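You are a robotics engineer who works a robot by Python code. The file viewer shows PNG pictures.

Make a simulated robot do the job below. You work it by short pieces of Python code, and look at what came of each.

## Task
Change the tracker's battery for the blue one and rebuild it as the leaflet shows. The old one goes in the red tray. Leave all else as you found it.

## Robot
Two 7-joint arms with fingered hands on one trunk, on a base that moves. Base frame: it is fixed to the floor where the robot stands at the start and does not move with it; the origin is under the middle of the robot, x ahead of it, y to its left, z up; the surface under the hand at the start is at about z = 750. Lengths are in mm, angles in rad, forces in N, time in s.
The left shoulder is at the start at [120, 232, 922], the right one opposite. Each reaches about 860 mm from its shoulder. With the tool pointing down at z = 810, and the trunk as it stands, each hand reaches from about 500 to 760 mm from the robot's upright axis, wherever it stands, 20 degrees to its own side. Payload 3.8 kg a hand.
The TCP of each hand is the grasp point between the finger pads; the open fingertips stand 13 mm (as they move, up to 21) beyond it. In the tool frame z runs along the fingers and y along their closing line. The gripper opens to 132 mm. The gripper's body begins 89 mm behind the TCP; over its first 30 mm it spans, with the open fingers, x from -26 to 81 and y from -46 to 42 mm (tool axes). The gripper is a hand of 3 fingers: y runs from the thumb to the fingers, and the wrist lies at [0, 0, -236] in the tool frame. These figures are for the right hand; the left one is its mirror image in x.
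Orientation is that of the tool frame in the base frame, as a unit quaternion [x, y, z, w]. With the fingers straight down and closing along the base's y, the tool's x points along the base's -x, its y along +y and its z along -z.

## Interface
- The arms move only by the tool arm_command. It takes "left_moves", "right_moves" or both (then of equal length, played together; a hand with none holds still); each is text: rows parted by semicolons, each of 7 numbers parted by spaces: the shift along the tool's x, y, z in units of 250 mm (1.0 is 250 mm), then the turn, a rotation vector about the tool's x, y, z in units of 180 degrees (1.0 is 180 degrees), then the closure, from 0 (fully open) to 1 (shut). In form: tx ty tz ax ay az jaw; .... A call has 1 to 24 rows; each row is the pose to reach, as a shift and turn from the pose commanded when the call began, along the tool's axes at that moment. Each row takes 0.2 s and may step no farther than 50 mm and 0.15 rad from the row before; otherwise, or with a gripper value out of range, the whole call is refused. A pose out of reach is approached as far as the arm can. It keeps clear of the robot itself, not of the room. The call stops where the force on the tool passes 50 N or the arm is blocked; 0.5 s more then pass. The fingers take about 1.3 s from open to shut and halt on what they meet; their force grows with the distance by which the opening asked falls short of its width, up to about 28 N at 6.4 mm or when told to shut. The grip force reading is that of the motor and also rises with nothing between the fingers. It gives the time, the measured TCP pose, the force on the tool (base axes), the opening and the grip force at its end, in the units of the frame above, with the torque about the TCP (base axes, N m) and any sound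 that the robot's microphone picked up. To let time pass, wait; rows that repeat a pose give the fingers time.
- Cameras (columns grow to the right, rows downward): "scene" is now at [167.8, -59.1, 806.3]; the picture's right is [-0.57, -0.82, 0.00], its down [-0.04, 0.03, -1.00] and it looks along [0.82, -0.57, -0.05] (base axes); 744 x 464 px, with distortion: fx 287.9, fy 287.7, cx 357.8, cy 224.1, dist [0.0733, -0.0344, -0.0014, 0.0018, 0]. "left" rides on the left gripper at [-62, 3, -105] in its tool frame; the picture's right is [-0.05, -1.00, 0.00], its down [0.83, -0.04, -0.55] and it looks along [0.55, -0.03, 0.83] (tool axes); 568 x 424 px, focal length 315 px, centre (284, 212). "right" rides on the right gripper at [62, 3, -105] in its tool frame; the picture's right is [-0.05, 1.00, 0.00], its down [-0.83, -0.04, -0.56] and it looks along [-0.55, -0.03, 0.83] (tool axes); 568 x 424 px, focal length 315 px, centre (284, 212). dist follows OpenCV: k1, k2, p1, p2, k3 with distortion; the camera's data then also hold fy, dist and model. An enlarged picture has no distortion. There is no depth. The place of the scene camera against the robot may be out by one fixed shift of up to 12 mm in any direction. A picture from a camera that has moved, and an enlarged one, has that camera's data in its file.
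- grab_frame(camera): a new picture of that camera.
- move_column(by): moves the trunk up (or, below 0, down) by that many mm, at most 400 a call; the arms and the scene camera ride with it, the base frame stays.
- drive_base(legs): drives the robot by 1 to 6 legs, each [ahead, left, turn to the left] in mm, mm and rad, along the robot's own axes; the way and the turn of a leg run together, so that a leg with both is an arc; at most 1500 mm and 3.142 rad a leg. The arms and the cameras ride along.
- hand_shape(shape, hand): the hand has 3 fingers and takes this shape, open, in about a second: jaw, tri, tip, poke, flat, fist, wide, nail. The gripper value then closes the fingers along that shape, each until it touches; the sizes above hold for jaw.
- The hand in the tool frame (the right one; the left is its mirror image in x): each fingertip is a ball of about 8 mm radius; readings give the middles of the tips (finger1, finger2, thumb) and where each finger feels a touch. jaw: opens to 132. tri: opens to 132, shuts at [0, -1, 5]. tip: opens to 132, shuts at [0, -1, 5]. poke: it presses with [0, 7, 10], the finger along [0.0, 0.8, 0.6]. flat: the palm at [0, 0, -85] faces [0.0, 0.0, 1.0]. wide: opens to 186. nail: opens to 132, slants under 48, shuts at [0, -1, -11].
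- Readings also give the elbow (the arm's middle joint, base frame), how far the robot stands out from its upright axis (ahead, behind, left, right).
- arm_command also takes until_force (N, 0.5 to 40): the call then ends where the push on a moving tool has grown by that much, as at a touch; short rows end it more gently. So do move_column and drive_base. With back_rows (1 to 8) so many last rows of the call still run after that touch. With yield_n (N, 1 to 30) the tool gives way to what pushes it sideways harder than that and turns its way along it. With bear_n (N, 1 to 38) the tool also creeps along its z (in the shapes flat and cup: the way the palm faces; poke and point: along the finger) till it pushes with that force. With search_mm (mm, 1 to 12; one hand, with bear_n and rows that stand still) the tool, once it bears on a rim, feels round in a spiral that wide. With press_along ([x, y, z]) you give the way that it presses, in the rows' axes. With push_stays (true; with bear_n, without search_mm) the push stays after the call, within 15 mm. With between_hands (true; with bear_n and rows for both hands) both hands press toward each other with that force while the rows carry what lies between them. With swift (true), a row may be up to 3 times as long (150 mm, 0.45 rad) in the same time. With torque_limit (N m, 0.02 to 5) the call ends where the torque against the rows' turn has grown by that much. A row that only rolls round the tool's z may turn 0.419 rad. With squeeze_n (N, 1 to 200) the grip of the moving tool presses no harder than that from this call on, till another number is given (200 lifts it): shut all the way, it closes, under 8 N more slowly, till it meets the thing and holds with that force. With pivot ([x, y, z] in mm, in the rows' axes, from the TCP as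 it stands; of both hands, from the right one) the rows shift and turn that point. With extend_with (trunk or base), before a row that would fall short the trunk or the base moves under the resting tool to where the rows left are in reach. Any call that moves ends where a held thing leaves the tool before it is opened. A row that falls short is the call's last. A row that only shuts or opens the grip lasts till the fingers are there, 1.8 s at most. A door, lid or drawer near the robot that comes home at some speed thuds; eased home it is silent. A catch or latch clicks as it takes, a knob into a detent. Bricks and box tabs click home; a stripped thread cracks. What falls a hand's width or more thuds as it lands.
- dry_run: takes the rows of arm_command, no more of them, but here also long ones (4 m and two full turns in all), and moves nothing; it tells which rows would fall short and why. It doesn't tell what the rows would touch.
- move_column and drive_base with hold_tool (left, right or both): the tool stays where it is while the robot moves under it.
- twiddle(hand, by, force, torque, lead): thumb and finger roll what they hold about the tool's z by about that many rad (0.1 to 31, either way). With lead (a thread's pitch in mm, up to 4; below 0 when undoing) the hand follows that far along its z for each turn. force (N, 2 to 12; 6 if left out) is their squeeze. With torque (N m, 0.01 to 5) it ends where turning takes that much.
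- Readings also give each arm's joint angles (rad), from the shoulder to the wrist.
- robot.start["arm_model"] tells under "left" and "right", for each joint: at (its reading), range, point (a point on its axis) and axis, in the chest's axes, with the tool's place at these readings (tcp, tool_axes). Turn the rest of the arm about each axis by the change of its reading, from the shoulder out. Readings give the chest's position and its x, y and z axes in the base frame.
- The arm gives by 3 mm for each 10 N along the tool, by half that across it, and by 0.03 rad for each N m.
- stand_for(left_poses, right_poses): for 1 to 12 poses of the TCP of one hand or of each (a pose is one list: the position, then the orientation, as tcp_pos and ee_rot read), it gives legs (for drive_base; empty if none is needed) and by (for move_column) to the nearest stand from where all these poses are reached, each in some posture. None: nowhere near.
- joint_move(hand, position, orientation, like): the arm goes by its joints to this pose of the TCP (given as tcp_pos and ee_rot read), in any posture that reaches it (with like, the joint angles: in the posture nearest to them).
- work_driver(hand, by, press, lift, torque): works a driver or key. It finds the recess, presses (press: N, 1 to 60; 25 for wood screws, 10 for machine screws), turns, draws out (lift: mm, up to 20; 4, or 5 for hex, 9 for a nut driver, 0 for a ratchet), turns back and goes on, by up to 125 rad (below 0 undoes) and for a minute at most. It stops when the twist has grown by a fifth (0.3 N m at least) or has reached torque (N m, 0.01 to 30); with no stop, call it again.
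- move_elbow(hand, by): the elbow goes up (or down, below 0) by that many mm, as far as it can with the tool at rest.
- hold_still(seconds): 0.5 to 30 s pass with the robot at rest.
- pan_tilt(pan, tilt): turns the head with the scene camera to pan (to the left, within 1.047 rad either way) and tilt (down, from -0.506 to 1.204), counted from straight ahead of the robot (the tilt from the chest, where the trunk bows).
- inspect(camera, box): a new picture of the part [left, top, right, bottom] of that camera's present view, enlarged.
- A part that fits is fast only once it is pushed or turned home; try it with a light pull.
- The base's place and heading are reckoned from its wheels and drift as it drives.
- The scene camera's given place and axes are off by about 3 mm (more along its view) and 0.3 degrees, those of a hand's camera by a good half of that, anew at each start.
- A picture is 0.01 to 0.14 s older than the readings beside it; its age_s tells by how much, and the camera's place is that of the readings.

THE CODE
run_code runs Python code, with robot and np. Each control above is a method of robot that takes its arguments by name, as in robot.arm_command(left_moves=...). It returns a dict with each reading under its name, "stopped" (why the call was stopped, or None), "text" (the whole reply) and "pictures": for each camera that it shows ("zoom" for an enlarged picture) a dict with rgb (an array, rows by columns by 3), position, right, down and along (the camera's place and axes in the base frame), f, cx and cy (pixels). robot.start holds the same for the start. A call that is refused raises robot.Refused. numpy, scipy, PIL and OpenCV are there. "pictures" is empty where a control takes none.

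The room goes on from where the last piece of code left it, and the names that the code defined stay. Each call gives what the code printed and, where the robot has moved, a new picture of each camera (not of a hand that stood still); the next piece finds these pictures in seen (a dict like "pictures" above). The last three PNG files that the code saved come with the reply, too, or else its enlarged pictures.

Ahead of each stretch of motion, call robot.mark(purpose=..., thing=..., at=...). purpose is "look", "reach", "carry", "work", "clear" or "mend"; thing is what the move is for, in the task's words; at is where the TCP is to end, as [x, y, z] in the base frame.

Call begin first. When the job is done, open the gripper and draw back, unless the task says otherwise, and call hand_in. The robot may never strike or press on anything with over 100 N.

Request:
begin()

```text
The code runs in /workdir/runs/start0.
t: 0.0
left_tcp_pos: [435.9, -54.0, 907.6]
left_ee_rot: [0.0, 1.0, 0.0, 0.0]
left_wrist_force: [0.3, 0.0, 0.0]
left_ft_torque: [-0.01, 0.0, 0.0]
left_grip_width: 131.9
left_finger_force: 0.0
left_shape: jaw
left_fingertips: [[-12.6, 73.7, 5.0], [11.9, 74.2, 4.8], [-0.1, -75.0, 3.6]]
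left_joint angles: [2.436, 0.557, -0.932, 1.573, -1.311, 2.011, 0.089]
left_elbow: [432.3, 212.8, 1008.8]
right_tcp_pos: [281.9, -436.4, 951.0]
right_ee_rot: [-0.001, 1.0, 0.0, 0.002]
right_wrist_force: [0.2, 0.2, 0.1]
right_ft_torque: [0.02, -0.01, -0.02]
right_grip_width: 132.0
right_finger_force: 0.0
right_shape: jaw
right_fingertips: [[11.7, 73.8, 5.0], [-12.4, 73.8, 3.8], [0.3, -75.0, 3.7]]
right_joint angles: [-1.161, 1.478, 2.435, 2.0, -0.927, 2.011, 2.056]
right_elbow: [38.7, -537.6, 1043.9]
trunk travel left (down, up): [-209.0, 273.0]
robot x, y, heading: [-3.5, 1.6, 0.004]
stands out: [523.0, 302.0, 299.0, 613.0]
chest position: [74.0, -0.3, 916.3]
chest axes: [[0.7916, 0.0, -0.6111], [0.0, 1.0, 0.0], [0.6111, 0.0, 0.7916]]
head pan, tilt: [-0.611, 0.049]
at 0 s; pictures: scene, right, left
```

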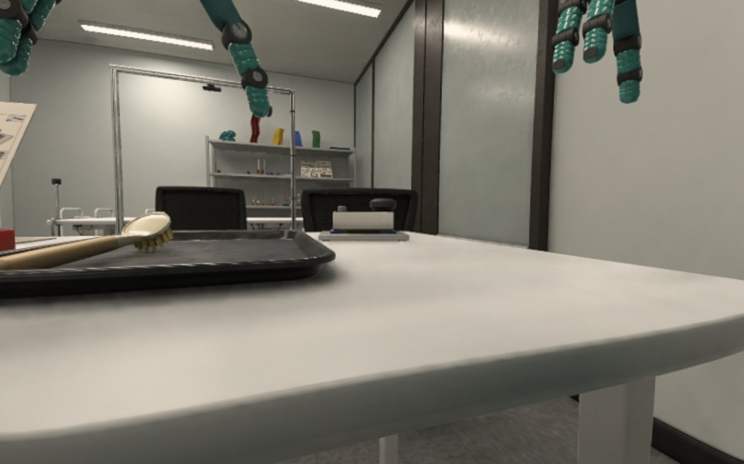

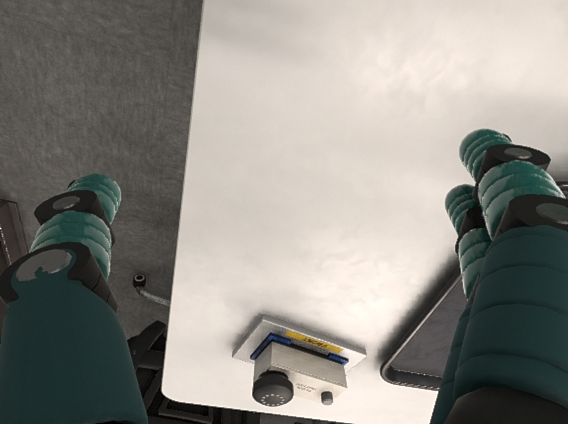

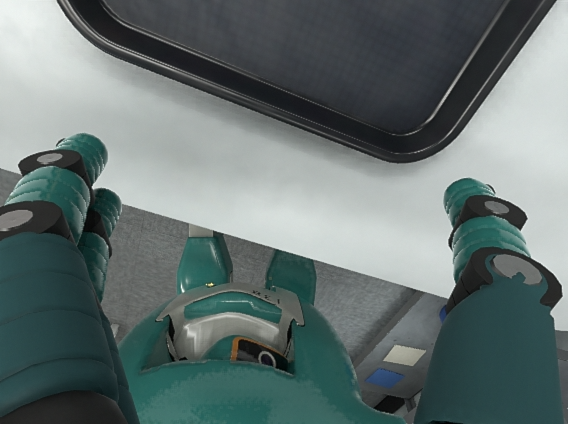

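```python
import json
for k,v in robot.start.items():
    if k not in('pictures','text'): print(k, v)
for k,p in robot.start['pictures'].items():
    print(k,{a:(b if a!='rgb' else b.shape) for a,b in p.items()})
print([m for m in dir(robot) if not m.startswith('_')])
r=robot.inspect(camera='scene',box=[280,160,460,270])
r=robot.inspect(camera='right',box=[210,290,390,424])
r=robot.inspect(camera='scene',box=[0,80,240,300])
```

```text
stopped None
t 0.0
left_tcp_pos [435.9, -54.0, 907.6]
left_ee_rot [0.0, 1.0, 0.0, 0.0]
left_wrist_force [0.3, 0.0, 0.0]
left_ft_torque [-0.01, 0.0, 0.0]
left_grip_width 131.9
left_finger_force 0.0
left_shape jaw
left_fingertips [[-12.6, 73.7, 5.0], [11.9, 74.2, 4.8], [-0.1, -75.0, 3.6]]
left_joint angles [2.436, 0.557, -0.932, 1.573, -1.311, 2.011, 0.089]
left_elbow [432.3, 212.8, 1008.8]
right_tcp_pos [281.9, -436.4, 951.0]
right_ee_rot [-0.001, 1.0, 0.0, 0.002]
right_wrist_force [0.2, 0.2, 0.1]
right_ft_torque [0.02, -0.01, -0.02]
right_grip_width 132.0
right_finger_force 0.0
right_shape jaw
right_fingertips [[11.7, 73.8, 5.0], [-12.4, 73.8, 3.8], [0.3, -75.0, 3.7]]
right_joint angles [-1.161, 1.478, 2.435, 2.0, -0.927, 2.011, 2.056]
right_elbow [38.7, -537.6, 1043.9]
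trunk travel left (down, up) [-209.0, 273.0]
robot x, y, heading [-3.5, 1.6, 0.004]
stands out [523.0, 302.0, 299.0, 613.0]
chest position [74.0, -0.3, 916.3]
chest axes [[0.7916, 0.0, -0.6111], [0.0, 1.0, 0.0], [0.6111, 0.0, 0.7916]]
head pan, tilt [-0.611, 0.049]
arm_model {'left': {'at': [2.43648, 0.55659, -0.93131, 1.57237, -1.31022, 2.00992, 0.08849], 'range': [[-1.15192, 2.96706], [-0.40143, 2.56563], [-2.56563, 2.56563], [0.03491, 2.51327], [-2.86234, 2.86234], [-2.00713, 2.00713], [-3.00197, 3.00197]], 'point': [[20.0, 173.9, 0.0], [33.2, 232.3, 34.3], [93.9, 234.7, 109.6], [225.8, 213.6, 293.9], [213.5, 128.4, 344.3], [148.1, -54.0, 402.4], [181.7, -54.0, 358.9]], 'axis': [[0.0, -0.9553, -0.2955], [-0.7615, -0.1916, 0.6192], [-0.627, -0.0248, -0.7787], [0.7092, -0.4319, -0.5573], [0.3234, 0.9016, -0.2871], [0.788, -0.0887, 0.6092], [-0.6116, -0.0002, 0.7911]], 'slides': [False, False, False, False, False, False, False], 'tcp': [292.7, -54.0, 215.4], 'tool_axes': [[-0.7911, 0.0003, -0.6116], [0.0001, 1.0, 0.0003], [0.6116, 0.0002, -0.7911]]}, 'right': {'at': [-1.15995, 1.47899, 2.43404, 2.00032, -0.92764, 2.00992, 2.05635], 'range': [[-1.15192, 2.96706], [-0.40143, 2.56563], [-2.56563, 2.56563], [0.03491, 2.51327], [-2.86234, 2.86234], [-2.00713, 2.00713], [-3.00197, 3.00197]], 'point': [[20.0, -173.9, 0.0], [1.3, -239.3, 11.7], [-32.6, -329.1, 24.0], [-104.3, -537.3, 81.4], [-75.3, -521.5, 175.5], [-0.4, -436.0, 342.9], [33.4, -436.0, 299.5]], 'axis': [[0.0, -0.9553, 0.2955], [-0.3993, 0.2709, 0.8759], [-0.3501, -0.928, 0.1274], [-0.9035, 0.3705, 0.2155], [0.3705, 0.4225, 0.8271], [-0.3696, 0.8841, -0.286], [0.6137, 0.0011, -0.7896]], 'slides': [False, False, False, False, False, False, False], 'tcp': [144.7, -435.8, 156.3], 'tool_axes': [[-0.7896, -0.0008, -0.6137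], [-0.0013, 1.0, 0.0004], [0.6137, 0.0011, -0.7896]]}}
scene {'position': array([167.8, -59.1, 806.3]), 'right': array([-0.5732, -0.8194,  0.    ]), 'down': array([-0.0404,  0.0282, -0.9988]), 'along': array([ 0.8184, -0.5725, -0.0493]), 'f': 287.9, 'cx': 357.8, 'cy': 224.1, 'fy': 287.7, 'dist': array([ 0.0733, -0.0344, -0.0014,  0.0018,  0.    ]), 'model': 'radial', 'age_s': 0.047, 'rgb': (464, 744, 3)}
right {'position': array([ 221.3, -432.2, 1055.9]), 'right': array([4.960e-02, 9.988e-01, 5.000e-04]), 'down': array([ 0.829 , -0.0415,  0.5577]), 'along': array([ 0.557 , -0.0273, -0.83  ]), 'f': 315.2, 'cx': 284.0, 'cy': 212.0, 'age_s': 0.023, 'rgb': (424, 568, 3)}
left {'position': array([ 497.5,  -52.1, 1012.6]), 'right': array([ 5.080e-02, -9.987e-01,  8.000e-04]), 'down': array([-0.8301, -0.0418,  0.5561]), 'along': array([-0.5553, -0.0288, -0.8311]), 'f': 315.2, 'cx': 284.0, 'cy': 212.0, 'age_s': 0.038, 'rgb': (424, 568, 3)}
['Refused', 'start']
at 0 s; pictures: 002_zoom.png, 003_zoom.png, 004_zoom.png
```

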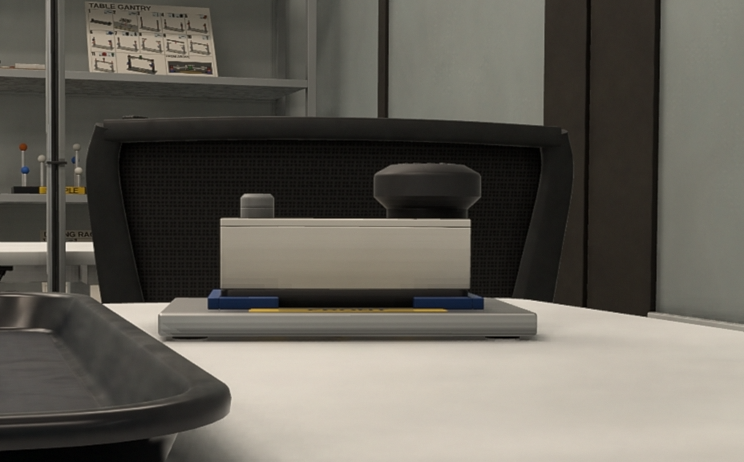

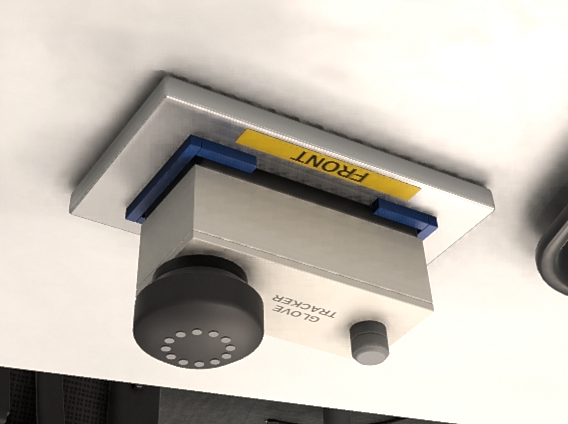

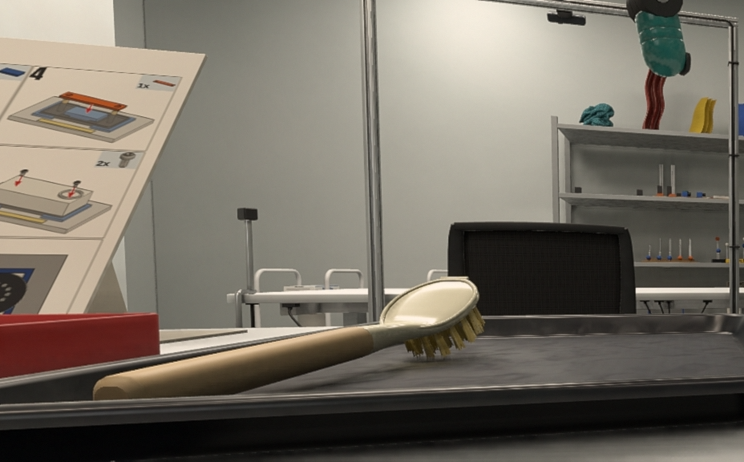

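```python
def show(r,keys=None):
    print(r['text'])
robot.mark(purpose='look',thing='tracker, leaflet and table',at=[436,-54,1150])
r=robot.move_column(by=250); show(r)
r=robot.pan_tilt(pan=0.0,tilt=0.35); show(r)
```

```text
t: 3.6
left_tcp_pos: [437.9, -53.4, 1155.3]
left_ee_rot: [0.0, 1.0, -0.001, -0.001]
left_wrist_force: [-0.1, 0.8, -0.1]
left_ft_torque: [-0.01, 0.02, -0.02]
left_grip_width: 131.9
left_finger_force: 0.1
left_shape: jaw
left_fingertips: [[-12.6, 73.7, 5.0], [11.9, 74.2, 4.8], [-0.1, -75.0, 3.6]]
left_joint angles: [2.086, 0.475, -1.045, 1.304, -1.326, 1.906, -0.208]
left_elbow: [351.8, 212.4, 1289.8]
right_tcp_pos: [185.0, -434.7, 1280.1]
right_ee_rot: [-0.001, 0.978, 0.002, 0.208]
right_wrist_force: [-0.2, 0.0, -0.6]
right_ft_torque: [0.02, -0.01, 0.01]
right_grip_width: 132.0
right_finger_force: 0.0
right_shape: jaw
right_fingertips: [[11.7, 73.8, 5.0], [-12.4, 73.8, 3.8], [0.3, -75.0, 3.7]]
right_joint angles: [-1.157, 1.492, 2.424, 1.995, -0.934, 2.011, 2.061]
right_elbow: [-74.3, -539.1, 1265.8]
trunk travel left (down, up): [-459.0, 23.0]
robot x, y, heading: [-3.4, 1.6, 0.004]
stands out: [525.0, 280.0, 303.0, 614.0]
chest position: [3.4, 0.9, 1162.1]
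chest axes: [[0.9728, 0.0001, -0.2317], [-0.0001, 1.0, 0.0], [0.2317, 0.0, 0.9728]]
head pan, tilt: [-0.611, 0.049]
the right hand was carried 98.0 mm aside
t: 5.0
left_tcp_pos: [436.5, -54.2, 1156.7]
left_ee_rot: [0.0, 1.0, 0.0, 0.001]
left_wrist_force: [-1.2, -0.4, -0.1]
left_ft_torque: [0.02, 0.03, -0.03]
left_grip_width: 131.9
left_finger_force: 0.0
left_shape: jaw
left_fingertips: [[-12.6, 73.7, 5.0], [11.9, 74.2, 4.8], [-0.1, -75.0, 3.6]]
left_joint angles: [2.089, 0.476, -1.045, 1.306, -1.328, 1.906, -0.206]
left_elbow: [354.0, 214.8, 1288.1]
right_tcp_pos: [183.8, -435.3, 1280.9]
right_ee_rot: [-0.001, 0.978, 0.002, 0.21]
right_wrist_force: [0.3, 1.1, 0.6]
right_ft_torque: [-0.01, 0.01, 0.0]
right_grip_width: 132.0
right_finger_force: 0.0
right_shape: jaw
right_fingertips: [[11.7, 73.8, 5.0], [-12.4, 73.8, 3.8], [0.3, -75.0, 3.7]]
right_joint angles: [-1.157, 1.492, 2.426, 1.995, -0.932, 2.012, 2.061]
right_elbow: [-74.3, -539.1, 1265.8]
trunk travel left (down, up): [-459.0, 23.0]
robot x, y, heading: [-3.5, 1.6, 0.004]
stands out: [524.0, 280.0, 303.0, 614.0]
chest position: [2.9, 0.7, 1163.2]
chest axes: [[0.973, 0.0, -0.2309], [0.0, 1.0, 0.0], [0.2309, 0.0, 0.973]]
head pan, tilt: [-0.002, 0.351]
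at 5 s; pictures: scene, right, left
```

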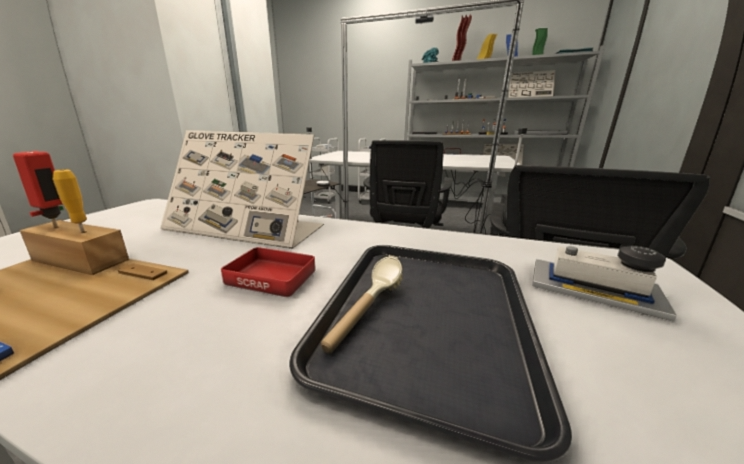

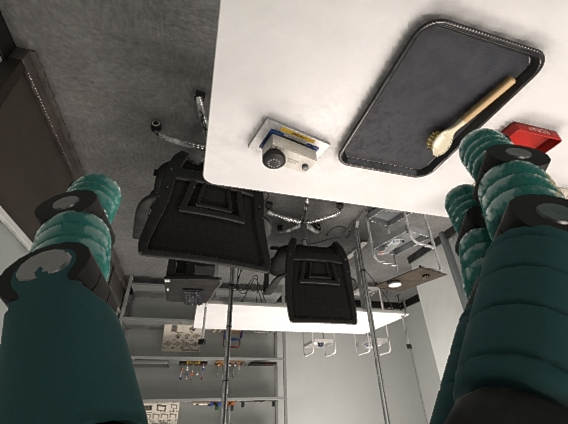

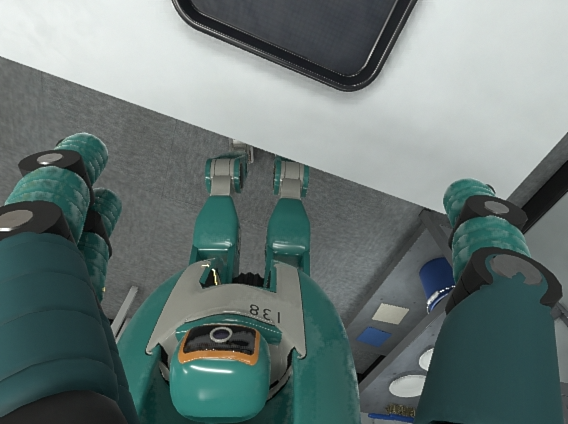

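```python
for k,p in seen.items():
    print(k,{a:(b if a!='rgb' else b.shape) for a,b in p.items()})
S0=seen['scene']
r=robot.inspect(camera='scene',box=[150,120,330,255]); Z_leaf=r['pictures']['zoom']
r=robot.inspect(camera='scene',box=[170,135,250,200])
r=robot.inspect(camera='scene',box=[235,135,315,200])
```

```text
scene {'position': array([ 2.1140e+02, -1.0000e-01,  1.0467e+03]), 'right': array([-0.0012, -1.    ,  0.    ]), 'down': array([-3.439e-01,  4.000e-04, -9.390e-01]), 'along': array([ 0.939 , -0.0011, -0.3439]), 'f': 287.9, 'cx': 357.8, 'cy': 224.1, 'fy': 287.7, 'dist': array([ 0.0733, -0.0344, -0.0014,  0.0018,  0.    ]), 'model': 'radial', 'age_s': 0.026, 'rgb': (464, 744, 3)}
right {'position': array([  85. , -431.3, 1351.7]), 'right': array([0.0435, 0.9987, 0.026 ]), 'down': array([ 0.53  , -0.0451,  0.8468]), 'along': array([ 0.8469, -0.0231, -0.5312]), 'f': 315.2, 'cx': 284.0, 'cy': 212.0, 'age_s': 0.035, 'rgb': (424, 568, 3)}
left {'position': array([ 496.5,  -51.8, 1261.5]), 'right': array([ 5.090e-02, -9.987e-01, -3.000e-04]), 'down': array([-0.8299, -0.0425,  0.5562]), 'along': array([-0.5555, -0.028 , -0.8311]), 'f': 315.2, 'cx': 284.0, 'cy': 212.0, 'age_s': 0.05, 'rgb': (424, 568, 3)}
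at 5 s; pictures: 008_zoom.png, 009_zoom.png, 010_zoom.png
```

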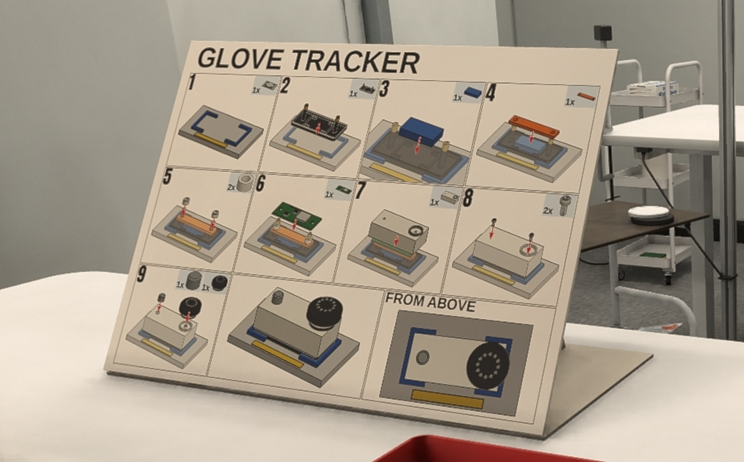

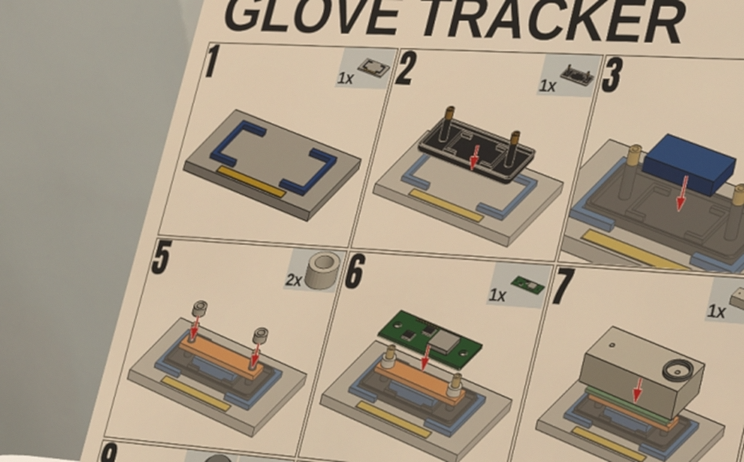

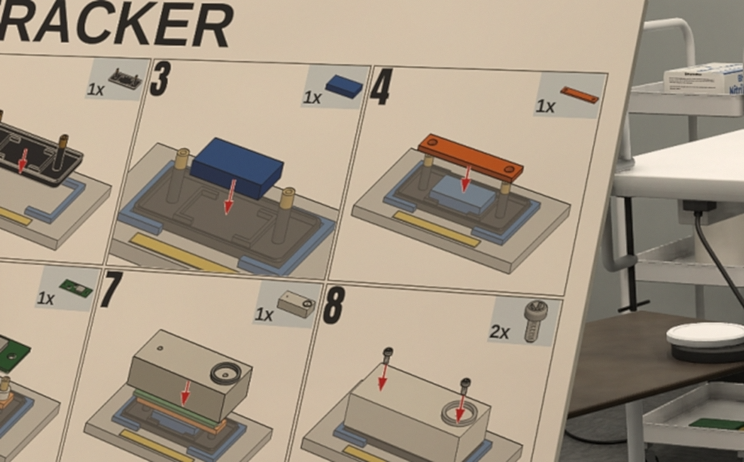

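```python
r=robot.inspect(camera='scene',box=[160,192,240,245])
r=robot.inspect(camera='scene',box=[225,195,305,250])
r=robot.inspect(camera='scene',box=[0,140,200,300])
```

```text
at 5 s; pictures: 011_zoom.png, 012_zoom.png, 013_zoom.png
```

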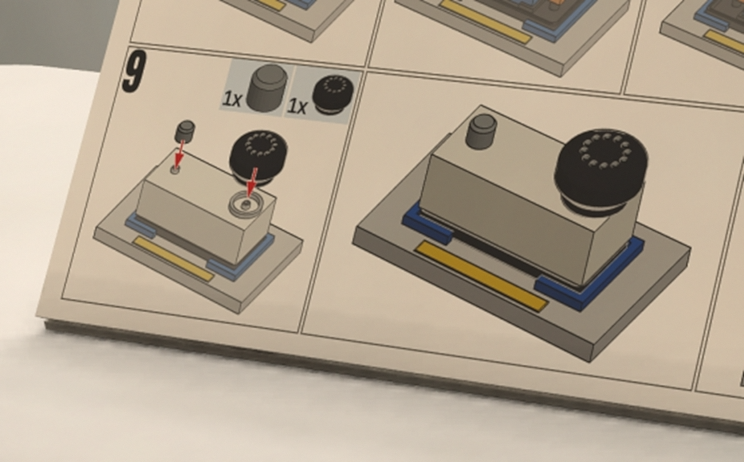

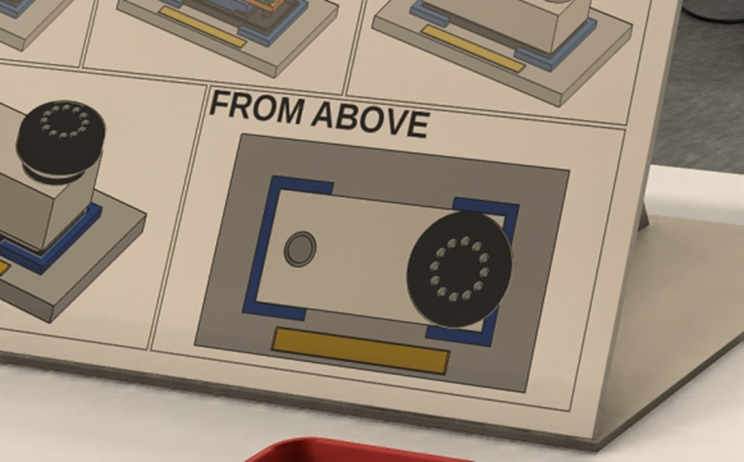

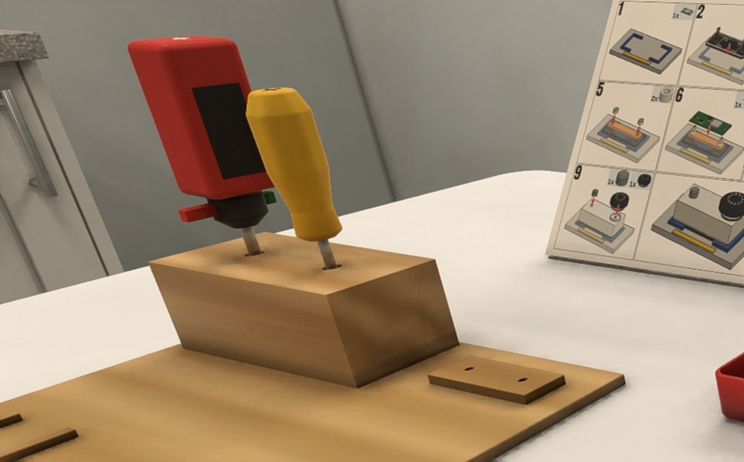

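```python
r=robot.inspect(camera='scene',box=[520,225,690,330]); Z_tr0=r['pictures']['zoom']
r=robot.inspect(camera='scene',box=[0,280,160,400])
r=robot.inspect(camera='right',box=[240,105,340,180])
```

```text
at 5 s; pictures: 014_zoom.png, 015_zoom.png, 016_zoom.png
```

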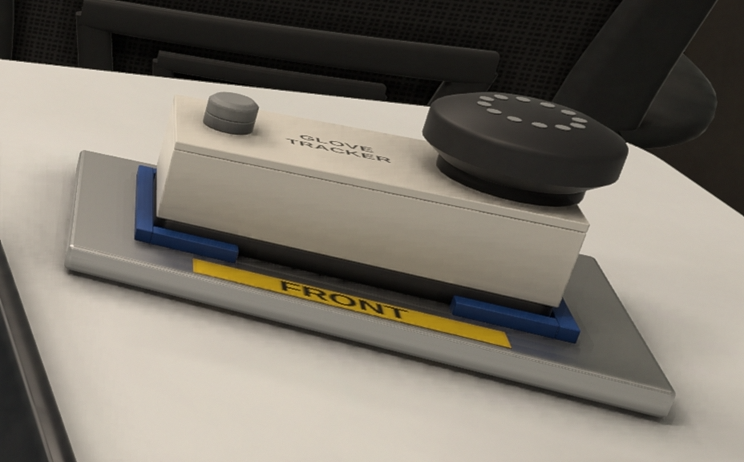

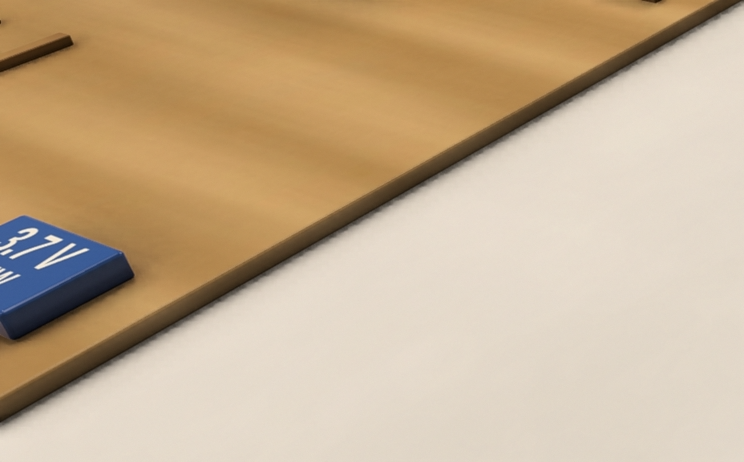

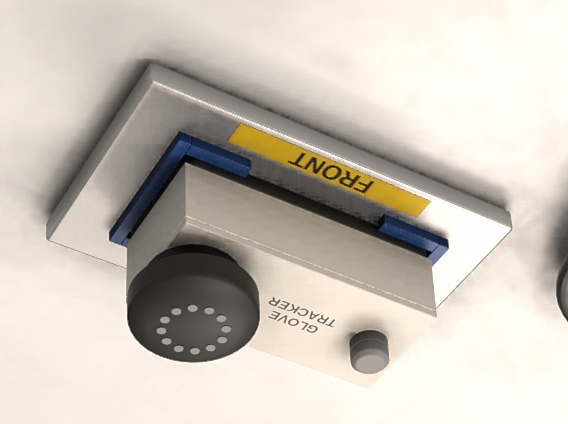

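```python
robot.mark(purpose='look',thing='mat with blue battery and drivers',at=[436,-54,1157])
r=robot.pan_tilt(pan=0.85,tilt=0.5); print(r['text'][-200:])
```

```text
]
stands out: [524.0, 280.0, 303.0, 614.0]
chest position: [2.9, 0.7, 1163.2]
chest axes: [[0.973, 0.0, -0.2309], [0.0, 1.0, 0.0], [0.2309, 0.0, 0.973]]
head pan, tilt: [0.798, 0.497]
cut short: leg 1
at 7 s; pictures: scene
```

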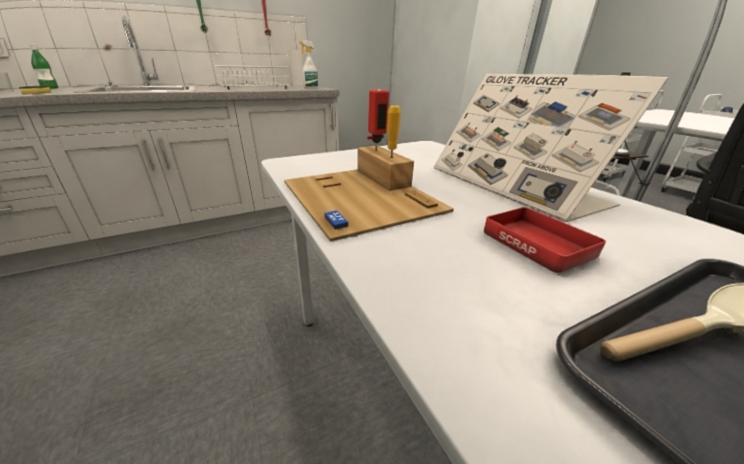

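```python
import cv2
from scipy.spatial.transform import Rotation as R
from PIL import Image
S1=seen['scene']
def ray(p,u,v):
    if 'dist' in p and p.get('dist') is not None and np.any(p['dist']):
        K=np.array([[p['f'],0,p['cx']],[0,p.get('fy',p['f']),p['cy']],[0,0,1]])
        x,y=cv2.undistortPoints(np.array([[[u,v]]],float),K,np.array(p['dist'],float))[0,0]
    else:
        x=(u-p['cx'])/p['f']; y=(v-p['cy'])/p.get('fy',p['f'])
    d=np.array(p['along'])+x*np.array(p['right'])+y*np.array(p['down'])
    return np.array(p['position'],float), d/np.linalg.norm(d)
def onz(p,u,v,z):
    o,d=ray(p,u,v); return o+d*(z-o[2])/d[2]
def proj(p,X):
    d=np.array(X,float)-p['position']
    x=d@p['right']/(d@p['along']); y=d@p['down']/(d@p['along'])
    if 'dist' in p and p.get('dist') is not None and np.any(p['dist']):
        k1,k2,p1,p2,k3=p['dist']; r2=x*x+y*y; s=1+k1*r2+k2*r2*r2+k3*r2**3
        x,y=x*s+2*p1*x*y+p2*(r2+2*x*x), y*s+p1*(r2+2*y*y)+2*p2*x*y
    return np.array([p['cx']+p['f']*x, p['cy']+p.get('fy',p['f'])*y])
def tri(*obs):
    A=np.zeros((3,3));b=np.zeros(3);rs=[]
    for p,u,v in obs:
        o,d=ray(p,u,v);M=np.eye(3)-np.outer(d,d);A+=M;b+=M@o;rs.append((o,M))
    X=np.linalg.solve(A,b)
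    return X,[float(np.linalg.norm(M@(X-o))) for o,M in rs]
np.set_printoptions(precision=2,suppress=True,linewidth=160)
def zoom(cam,box):
    return robot.inspect(camera=cam,box=[int(round(b)) for b in box])['pictures']['zoom']
Z_mat=zoom('scene',[275,130,465,248])
print({a:(b if a!='rgb' else b.shape) for a,b in Z_mat.items()})
Z_drv=zoom('scene',[325,80,465,190])
Z_bat=zoom('scene',[290,168,400,240])
for n,(u,v) in dict(matFL=(285,180),matFR=(331,239),matBR=(453,209),bat=(336,218),tray=(545,250),tabcorner=(262,162),edge=(465,463),edge2=(300,225)).items(): print(n,onz(S1,u,v,750))
for n,(u,v) in dict(jigFL=(533,284),jigFR=(675,319),trayFL=(292,370),trayFR=(565,460),trayBL=(375,250),trayBR=(510,265),tabBR=(665,258),tabR=(743,320)).items(): print(n,onz(S0,u,v,750))
```

```text
{'position': array([ 177.9,   72.7, 1031.6]), 'right': array([ 0.72, -0.7 ,  0.  ]), 'down': array([-0.33, -0.34, -0.88]), 'along': array([ 0.61,  0.63, -0.48]), 'f': 1133.7, 'cx': 325.5, 'cy': 367.4, 'age_s': 0.027, 'rgb': (462, 744, 3)}
matFL [574.62 774.7  750.  ]
matFR [463.06 436.84 750.  ]
matBR [742.   345.22 750.  ]
bat [525.46 495.58 750.  ]
tray [704.05 152.29 750.  ]
tabcorner [613.69 978.26 750.  ]
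edge [321.23  97.5  750.  ]
edge2 [452.87 522.9  750.  ]
jigFL [ 692.8  -329.44  750.  ]
jigFR [ 593.61 -487.92  750.  ]
trayFL [491.64  81.84 750.  ]
trayFR [ 393.42 -188.96  750.  ]
trayBL [840.28 -42.17 750.  ]
trayBR [ 767.3  -324.14  750.  ]
tabBR [ 801.95 -672.45  750.  ]
tabR [ 586.71 -593.82  750.  ]
at 7 s; pictures: 019_zoom.png, 020_zoom.png, 021_zoom.png
```

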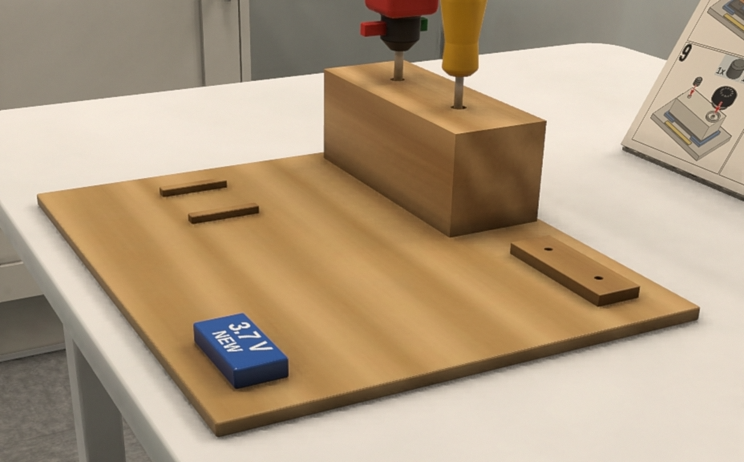

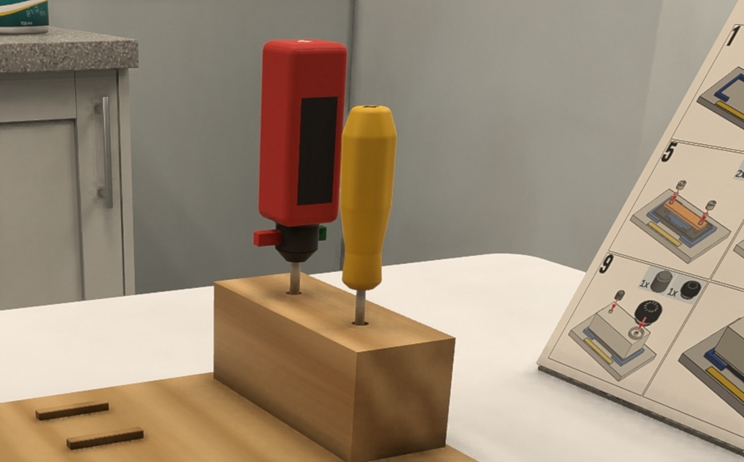

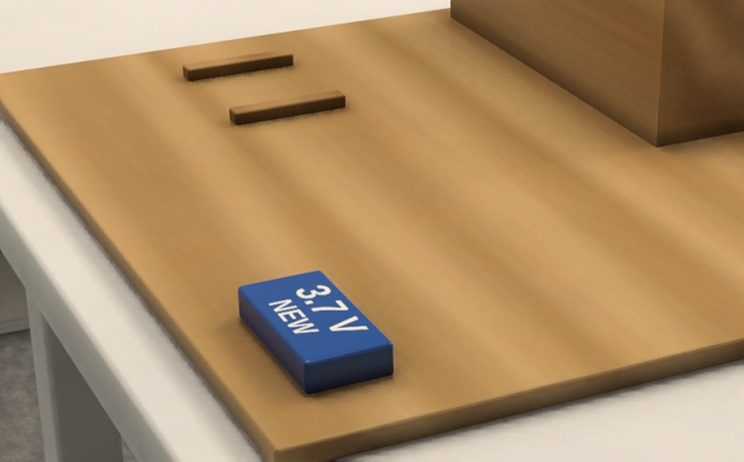

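```python
import os,glob
print(os.getcwd(), sorted(os.listdir('.')))
im=Image.open(sorted(glob.glob('*zoom.png'))[0]); print(im.info)
Ss=robot.start['pictures']['scene']; Rs=robot.start['pictures']['right']
print('wall base',onz(Ss,655,445,0),onz(Ss,690,463,0))
print('tab corner FR', onz(Ss,743,283,750), onz(Ss,743,312,750), onz(Ss,0,435,750), onz(Ss,400,375,750))
```

```text
/workdir/runs/start0 ['.link', '.mark', '.new', '.shown', 'now.json', 'pics', 'printed.txt']
Traceback (most recent call last):
  File "code8", line 3, in <module>
    im=Image.open(sorted(glob.glob('*zoom.png'))[0]); print(im.info)
                  ~~~~~~~~~~~~~~~~~~~~~~~~~~~~~~^^^
IndexError: list index out of range
at 7 s; pictures: none, as the robot has not moved
```

```python
print(sorted(os.listdir('pics')))
im=Image.open(sorted(glob.glob('pics/*zoom.png'))[0]); print(im.info)
Ss=robot.start['pictures']['scene']; Rs=robot.start['pictures']['right']
print('wall base',onz(Ss,655,445,0),onz(Ss,690,463,0))
print('tab corner FR', onz(Ss,743,283,750), onz(Ss,743,312,750), onz(Ss,0,435,750), onz(Ss,400,375,750))
```

```text
['000_left.json', '000_left.png', '000_right.json', '000_right.png', '000_scene.json', '000_scene.png', '001_left.json', '001_left.png', '001_right.json', '001_right.png', '001_scene.json', '001_scene.png', '002_zoom.json', '002_zoom.png', '003_zoom.json', '003_zoom.png', '004_zoom.json', '004_zoom.png', '007_left.json', '007_left.png', '007_right.json', '007_right.png', '007_scene.json', '007_scene.png', '008_zoom.json', '008_zoom.png', '009_zoom.json', '009_zoom.png', '010_zoom.json', '010_zoom.png', '011_zoom.json', '011_zoom.png', '012_zoom.json', '012_zoom.png', '013_zoom.json', '013_zoom.png', '014_zoom.json', '014_zoom.png', '015_zoom.json', '015_zoom.png', '016_zoom.json',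 '016_zoom.png', '018_left.json', '018_left.png', '018_right.json', '018_right.png', '018_scene.json', '018_scene.png', '019_zoom.json', '019_zoom.png', '020_zoom.json', '020_zoom.png', '021_zoom.json', '021_zoom.png']
{}
wall base [  387.81 -1448.51     0.  ] [  292.06 -1429.32     0.  ]
tab corner FR [ 182.64 -425.54  750.  ] [ 177.45 -321.88  750.  ] [275.39 -25.14 750.  ] [ 239.11 -126.46  750.  ]
at 7 s; pictures: none, as the robot has not moved
```

```python
def load(name):
    d=json.load(open(f'pics/{name}.json')); 
    p={k:(np.array(v) if isinstance(v,list) else v) for k,v in d.items()}
    p['rgb']=np.array(Image.open(f'pics/{name}.png').convert('RGB')); return p
print(open('pics/002_zoom.json').read())
A=load('002_zoom');B=load('003_zoom');C=load('014_zoom');D=load('016_zoom')
pts=dict(
 covFL_top=[(A,220,219),(B,433,311),(C,176,142),(D,437,316)],
 covFR_top=[(A,471,220),(B,193,231),(C,589,223),(D,185,216)],
 covFL_bot=[(A,220,289),(B,422,240),(C,157,218),(D,431,259)],
 covFR_bot=[(A,470,290),(B,196,165),(C,559,307),(D,186,162)],
 captop=[(A,257,194),(B,371,355),(C,233,99),(D,370,362)],
 dialtop=[(A,428,164),(B,198,349),(C,532,111),(D,195,330)],
 jigFL=[(A,159,315),(B,494,208),(C,68,249),(D,511,226)],
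 jigFR=[(A,537,314),(B,166,95),(C,674,396),(D,151,79)],
)
P={}
for k,o in pts.items():
    X,e=tri(*o); P[k]=X; print(k,X,np.round(e,1))
d=P['covFR_top']-P['covFL_top']; print(np.linalg.norm(d), np.arctan2(d[1],d[0]))
d=P['jigFR']-P['jigFL']; print(np.linalg.norm(d), np.arctan2(d[1],d[0]))
d=P['dialtop']-P['captop']; print(np.linalg.norm(d[:2]), np.arctan2(d[1],d[0]))
```

```text
{"position": [167.8, -59.1, 806.3], "right": [-0.5732, -0.8194, 0.0], "down": [-0.0404, 0.0282, -0.9988], "along": [0.8184, -0.5725, -0.0493], "f": 1198.7, "cx": 322.6, "cy": 268.3, "age_s": 0.047}
covFL_top [ 701.51 -363.72  807.58] [7.4 6.4 6.5 7.5]
covFR_top [ 632.55 -472.25  806.58] [7.2 5.5 4.6 6.1]
covFL_bot [ 701.69 -363.51  772.06] [7.7 7.  7.1 7.7]
covFR_bot [ 633.85 -472.34  771.58] [8.5 7.2 6.4 7.3]
captop [ 715.67 -394.35  820.48] [7.5 6.  6.1 7.5]
dialtop [ 667.62 -471.84  837.49] [8.5 6.9 6.4 7.9]
jigFL [ 695.56 -325.41  760.36] [7.2 6.5 6.5 7.2]
jigFR [ 597.03 -483.68  760.14] [7.6 7.2 6.6 6.9]
128.58392363290986 -2.136799305628622
186.42955402108876 -2.1276074786857917
91.17718062642459 -2.12583617481412
at 7 s; pictures: none, as the robot has not moved
```

```python
from scipy.optimize import least_squares
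def shifted(p,s):
    q=dict(p); q['position']=np.array(p['position'])+s; return q
def res(s):
    out=[]
    for k,o in pts.items():
        oo=[(shifted(p,s) if (p is A or p is C) else p,u,v) for p,u,v in o]
        X,e=tri(*oo)
        for p,u,v in oo: out+=list((proj(p,X)-[u,v])/p['f']*600)
    return np.array(out+list(s*0.05))
f=least_squares(res,np.zeros(3)); print(f.x, np.sqrt(np.mean(f.fun**2)))
for k,o in pts.items():
    X,e=tri(o[1],o[3]); X2,e2=tri(*[(shifted(p,f.x) if (p is A or p is C) else p,u,v) for p,u,v in o]); print(k,X,np.round(e,1),X2,np.round(e2,1))
```

```text
[ 5.26  8.75 10.31] 0.8489568068157234
covFL_top [ 705.86 -360.43  812.04] [1.3 1.3] [ 706.66 -360.26  811.64] [0.7 1.3 0.5 1.3]
covFR_top [ 634.56 -469.55  811.51] [0.8 0.8] [ 636.93 -469.46  811.09] [0.8 1.4 2.  1.4]
covFL_bot [ 705.83 -360.25  777.18] [1.2 1.2] [ 706.91 -360.16  775.97] [0.7 1.3 1.  1.2]
covFR_bot [ 634.65 -469.08  779.49] [0.9 0.9] [ 638.31 -469.68  775.94] [1.3 1.1 1.2 1.3]
captop [ 721.7  -391.01  823.75] [0.9 0.9] [ 720.81 -391.01  824.64] [0.4 1.  0.4 0.8]
dialtop [ 670.55 -468.54  843.49] [1.2 1.2] [ 672.31 -468.95  841.95] [1.  1.1 0.7 1.5]
jigFL [ 699.99 -322.22  764.66] [1.1 1.1] [ 700.81 -321.87  764.16] [0.6 1.3 0.3 1. ]
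jigFR [ 597.1  -480.59  769.02] [0.7 0.7] [ 601.2  -481.15  764.64] [0.5 1.1 0.8 0.8]
at 7 s; pictures: none, as the robot has not moved
```

```python
SH=np.array([5.3,8.7,10.3])
AM=robot.start['arm_model']
def fk(hand,q,chest_p,chest_R,allpts=False):
    m=AM[hand]; Rm=np.eye(3); t=np.zeros(3); P_=[]
    for i in range(7):
        p=np.array(m['point'][i]); a=np.array(m['axis'][i]); a=a/np.linalg.norm(a)
        P_.append(chest_p+chest_R@(Rm@p+t))
        Ri=R.from_rotvec(a*(q[i]-m['at'][i])).as_matrix()
        t=Rm@(p-Ri@p)+t; Rm=Rm@Ri
    pos=chest_p+chest_R@(Rm@np.array(m['tcp'])+t); Rt=chest_R@Rm@np.array(m['tool_axes']).T
    return (pos,Rt,P_) if allpts else (pos,Rt)
st=robot.start
cp=np.array(st['chest position']); cR=np.array(st['chest axes']).T
print(fk('left',st['left_joint angles'],cp,cR))
print(fk('right',[-1.157, 1.492, 2.426, 1.995, -0.932, 2.012, 2.061],np.array([2.9,0.7,1163.2]),np.array([[0.973, 0.0, -0.2309], [0.0, 1.0, 0.0], [0.2309, 0.0, 0.973]]).T))
def chest(bx,by,h,col):
    s=col/250; x=77.5+(6.6-77.5)*s; z=916.3+246.5*s; b=0.657+(0.2335-0.657)*s
    Rz=R.from_euler('z',h).as_matrix()
    return np.array([bx,by,0])+Rz@np.array([x,0,z]), Rz@R.from_euler('y',b).as_matrix()
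def down(yaw):
    # tool pointing down; yaw=0 is [0,1,0,0]; tool y along (-sin,cos)
    return (R.from_euler('z',yaw)*R.from_quat([0,1,0,0])).as_matrix()
def ik(hand,pos,Rt,cp,cR,q0=None,tries=6):
    m=AM[hand]; lo,hi=np.array(m['range']).T; best=None
    rng=np.random.default_rng(0)
    for k in range(tries):
        qi=np.clip(q0,lo+1e-3,hi-1e-3) if (k==0 and q0 is not None) else lo+(hi-lo)*(0.2+0.6*rng.random(7))
        def rs(q):
            p,Rr=fk(hand,q,cp,cR)
            return np.r_[(p-pos),200*R.from_matrix(Rr@Rt.T).as_rotvec(),0.3*((q-(lo+hi)/2)/((hi-lo)/2))**3]
        f=least_squares(rs,qi,bounds=(lo,hi),max_nfev=60)
        e=np.linalg.norm(f.fun[:6])
        if best is None or f.cost<best[2]-1e-6: best=(f.x,e,f.cost)
        if k==0 and q0 is not None and e<0.5: break
    return best[0],best[1]
# table frame from corrected scene pictures
S0c=shifted(S0,SH); Rz8=R.from_euler('z',0.0).as_matrix(); S1c=shifted(S1,SH)
e1=onz(S1c,465,463,752); e2=onz(S1c,300,225,752); print(e1,e2)
Ls=st['pictures']['left']; L7=load('007_left')
print('edge by left cam',onz(Ls,130,208,752),onz(Ls,440,294,752),onz(L7,5,57,752),onz(L7,440,213,752))
print('right edge',onz(Rs,204,2,752),onz(Rs,163,380,752),'far',onz(Rs,190,402,752),onz(Rs,300,417,752))
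Zm=shifted(Z_mat,SH); Zd=shifted(Z_drv,SH); Z13=shifted(load('013_zoom'),SH)
for n,(u,v) in dict(matFL=(38,194),matFR=(216,424),matBR=(699,308),blockFRbot=(449,237),blockBRbot=(537,220),blockFLbot=(324,159)).items(): print(n,onz(Zm,u,v,759))
print('holes',onz(Zm,548,249,766),onz(Zm,598,278,766))
print('battery',[onz(Zm,*uv,771) for uv in [(194,324),(244,313),(288,359),(236,371)]])
print('block corner top',tri((Zm,455,134),(Z13,328,295)))
print('drv hole',tri((Zm,398,79),(Z13,254,253)), 'yel hole',tri((Zm,458,107),(Z13,333,267)))
```

```text
(array([437.59, -53.83, 907.58]), array([[-1., -0.,  0.],
       [-0.,  1.,  0.],
       [-0.,  0., -1.]]))
(array([ 183.13, -434.84, 1281.3 ]), array([[-0.91, -0.  ,  0.41],
       [-0.  ,  1.  ,  0.  ],
       [-0.41,  0.  , -0.91]]))
[330.75 106.93 752.  ] [466.28 544.87 752.  ]
edge by left cam [320.49  90.76 752.  ] [ 214.08 -254.93  752.  ] [407.71 352.77 752.  ] [ 169.15 -372.69  752.  ]
right edge [ 219.3  -496.22  752.  ] [ 780.02 -679.02  752.  ] far [ 862.31 -647.64  752.  ] [ 935.87 -434.54  752.  ]
matFL [581.41 789.12 759.  ]
matFR [469.55 450.04 759.  ]
matBR [751.53 354.72 759.  ]
blockFRbot [731.67 526.48 759.  ]
blockBRbot [798.72 504.4  759.  ]
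blockFLbot [786.47 701.6  759.  ]
holes [747.39 458.8  766.  ] [731.9 411.3 766. ]
battery [array([514.75, 522.71, 771.  ]), array([542.9 , 514.25, 771.  ]), array([523.87, 457.92, 771.  ]), array([496.76, 466.66, 771.  ])]
block corner top (array([724.34, 520.45, 833.09]), [1.2861452040831591, 1.2861452040833226])
drv hole (array([787.03, 626.33, 837.83]), [2.0163066634814633, 2.016306663481539]) yel hole (array([770.52, 556.65, 834.12]), [1.466511970745399, 1.466511970745448])
at 7 s; pictures: none, as the robot has not moved
```

```python
TH=-0.318
Uv=np.array([-np.sin(TH),np.cos(TH),0]); Wv=np.array([np.cos(TH),np.sin(TH),0])
def uw(u,w,z=0): return u*Uv+w*Wv+np.array([0,0,z])
def touw(p): return np.array([np.dot(p,Uv),np.dot(p,Wv),p[2]])
cap=np.array([720.8,-391,0]); dial=np.array([672.3,-469,0]); Z=np.array([0,0,1.])
import time
t0=time.time()
for (u,w,h,col) in [(-150,150,-0.45,170),(-150,180,-0.45,170),(-120,180,-0.45,120),(-150,180,-0.45,220)]:
    b=uw(u,w); cp,cR=chest(b[0],b[1],h,col)
    print('stand',u,w,h,col,b)
    for hand,p,yaw in [('right',cap+Z*775,1.014),('right',cap+Z*900,1.014),('right',dial+Z*780,1.014),('left',dial+Z*960,-0.5),('left',dial+Z*1020,-0.5),('left',cap+Z*960,-0.5)]:
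        q,e=ik(hand,p,down(yaw),cp,cR,tries=3); print('  ',hand,p,q,round(e,1))
print(time.time()-t0)
```

```text
stand -150 150 -0.45 170 [  95.58 -189.38    0.  ]
   right [ 720.8 -391.   775. ] [ 1.93 -0.03 -1.57  0.19 -1.35  1.31  0.72] 28.2
   right [ 720.8 -391.   900. ] [ 2.13  0.02 -1.58  0.19 -1.25  1.5   0.71] 25.2
   right [ 672.3 -469.   780. ] [ 1.9   0.22 -1.52  0.46 -1.4   1.4   0.74] 0.0
   left [ 672.3 -469.   960. ] [ 2.19  0.25 -1.57  0.36 -1.22  1.67 -1.05] 0.0
   left [ 672.3 -469.  1020. ] [ 2.28  0.2  -1.59  0.19 -1.18  1.76 -1.14] 6.4
   left [ 720.8 -391.   960. ] [ 2.08  0.56 -1.35  0.72 -1.43  1.69 -1.  ] 0.0
stand -150 180 -0.45 170 [ 124.08 -198.76    0.  ]
   right [ 720.8 -391.   775. ] [ 1.94 -0.05 -1.57  0.19 -1.35  1.38  0.74] 10.3
   right [ 720.8 -391.   900. ] [ 2.14  0.01 -1.57  0.19 -1.24  1.57  0.73] 7.3
   right [ 672.3 -469.   780. ] [ 1.91  0.39 -1.58  0.86 -1.39  1.34  0.96] 0.0
   left [ 672.3 -469.   960. ] [ 2.22  0.43 -1.62  0.79 -1.15  1.57 -0.82] 0.0
   left [ 672.3 -469.  1020. ] [ 2.32  0.39 -1.64  0.63 -1.09  1.68 -0.9 ] 0.0
   left [ 720.8 -391.   960. ] [ 2.06  0.66 -1.33  0.99 -1.41  1.68 -0.84] 0.0
stand -120 180 -0.45 120 [ 133.46 -170.26    0.  ]
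   right [ 720.8 -391.   775. ] [ 2.08  0.23 -1.55  0.61 -1.35  1.44  0.91] 0.0
   right [ 720.8 -391.   900. ] [ 2.29  0.24 -1.57  0.51 -1.21  1.62  0.85] 0.0
   right [ 672.3 -469.   780. ] [ 2.06  0.58 -1.58  1.08 -1.36  1.38  1.02] 0.0
   left [ 672.3 -469.   960. ] [ 2.34  0.35 -1.45  0.63  1.87 -1.73  2.31] 0.0
   left [ 672.3 -469.  1020. ] [ 2.46  0.18 -1.5   0.19  1.9  -1.87  2.09] 1.6
   left [ 720.8 -391.   960. ] [ 2.36  0.63 -1.63  0.91 -1.13  1.64 -0.86] 0.0
stand -150 180 -0.45 220 [ 124.08 -198.76    0.  ]
   right [ 720.8 -391.   775. ] [ 1.78 -0.08 -1.64  0.19 -1.32  1.24  0.73] 24.7
   right [ 720.8 -391.   900. ] [ 1.97 -0.03 -1.51  0.19 -1.33  1.47  0.72] 15.3
   right [ 672.3 -469.   780. ] [ 1.73  0.23 -1.54  0.58 -1.45  1.31  0.81] 0.0
   left [ 672.3 -469.   960. ] [ 2.01  0.35 -1.5   0.7  -1.31  1.56 -0.86] 0.0
   left [ 672.3 -469.  1020. ] [ 2.14  0.33 -1.59  0.59 -1.17  1.63 -0.93] 0.0
   left [ 720.8 -391.   960. ] [ 1.94  0.6  -1.43  0.92 -1.39  1.57 -0.89] 0.0
27.69512176513672
at 7 s; pictures: none, as the robot has not moved
```

```python
ST={}
def upd(r):
    for k,v in r.items():
        if k not in('pictures','text'): ST[k]=v
    return r
def pose(h): return np.array(ST[h+'_tcp_pos'],float), R.from_quat(ST[h+'_ee_rot']).as_matrix()
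def quat(M): return [float(x) for x in R.from_matrix(M).as_quat()]
def brief(r,h=None):
    hs=[h] if h else ['left','right']
    s=f"t={r['t']} stopped={r['stopped']}"
    for h in hs:
        M=R.from_quat(r[h+'_ee_rot']).as_matrix()
        s+=f"\n {h}: p={r[h+'_tcp_pos']} yaw={np.arctan2(-M[0,1],M[1,1]):.3f} z={np.round(M[:,2],3).tolist()} F={r[h+'_wrist_force']} T={r[h+'_ft_torque']} w={r[h+'_grip_width']} gf={r[h+'_finger_force']} q={r[h+'_joint angles']}"
    known=('t:','left_','right_','trunk travel','robot x','stands out','chest ','head pan')
    ex=[l for l in r['text'].split('\n') if not l.startswith(known) or 'touch' in l]
    print(s+('\n  '+' | '.join(ex) if ex else ''))
b=uw(-100,185); cp,cR=chest(b[0],b[1],-0.45,140)
qT,e=ik('right',cap+Z*850,down(1.014),cp,cR,q0=np.array([2.1,0.3,-1.57,0.7,-1.35,1.45,0.9])); print(qT,e)
cp,cR=chest(0,0,0,140)
qW,e=ik('right',np.array([270,-440,960.]),down(1.5),cp,cR,q0=qT); print(qW,e)
robot.mark(purpose='reach',thing='grey cap on the tracker',at=[270,-440,960])
r=upd(robot.move_column(by=-110)); brief(r); print(ST['chest position'],ST['chest axes'])
r=upd(robot.joint_move(hand='right',position=[270,-440,960],orientation=quat(down(1.5)),like=[float(x) for x in qW])); brief(r)
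```

```text
[ 2.14  0.32 -1.58  0.7  -1.27  1.49  0.92] 0.00037116811347007953
[ 1.83  2.4  -1.21  2.3  -1.1   1.61  0.44] 0.001210304923024726
t=9.1 stopped=None
 left: p=[435.7, -54.5, 1048.4] yaw=-0.002 z=[-0.0, -0.002, -1.0] F=[0.1, -0.1, -0.2] T=[-0.02, 0.01, -0.01] w=131.9 gf=0.0 q=[2.32, 0.543, -0.965, 1.475, -1.312, 1.977, -0.024]
 right: p=[205.2, -436.1, 1157.5] yaw=0.000 z=[0.335, 0.002, -0.942] F=[0.0, 0.5, 0.7] T=[0.01, 0.0, -0.01] w=132.0 gf=0.0 q=[-1.091, 1.318, 2.553, 2.005, -0.85, 2.007, 1.998]
  the right hand was carried 21.0 mm aside
[47.2, 0.2, 1050.5] [[0.8744, 0.0, -0.4851], [0.0, 1.0, 0.0], [0.4851, 0.0, 0.8744]]
t=15.9 stopped=None
 left: p=[437.0, -53.4, 1047.3] yaw=-0.002 z=[-0.0, -0.002, -1.0] F=[-1.0, -0.9, 0.0] T=[0.0, 0.02, 0.0] w=131.9 gf=0.1 q=[2.323, 0.541, -0.963, 1.471, -1.312, 1.979, -0.024]
 right: p=[269.1, -438.8, 959.8] yaw=1.499 z=[-0.004, -0.001, -1.0] F=[0.3, -0.5, 0.0] T=[0.02, -0.02, 0.0] w=132.0 gf=0.0 q=[1.799, 2.482, -1.103, 2.302, -1.04, 1.578, 0.394]
at 16 s; pictures: scene, right, left
```

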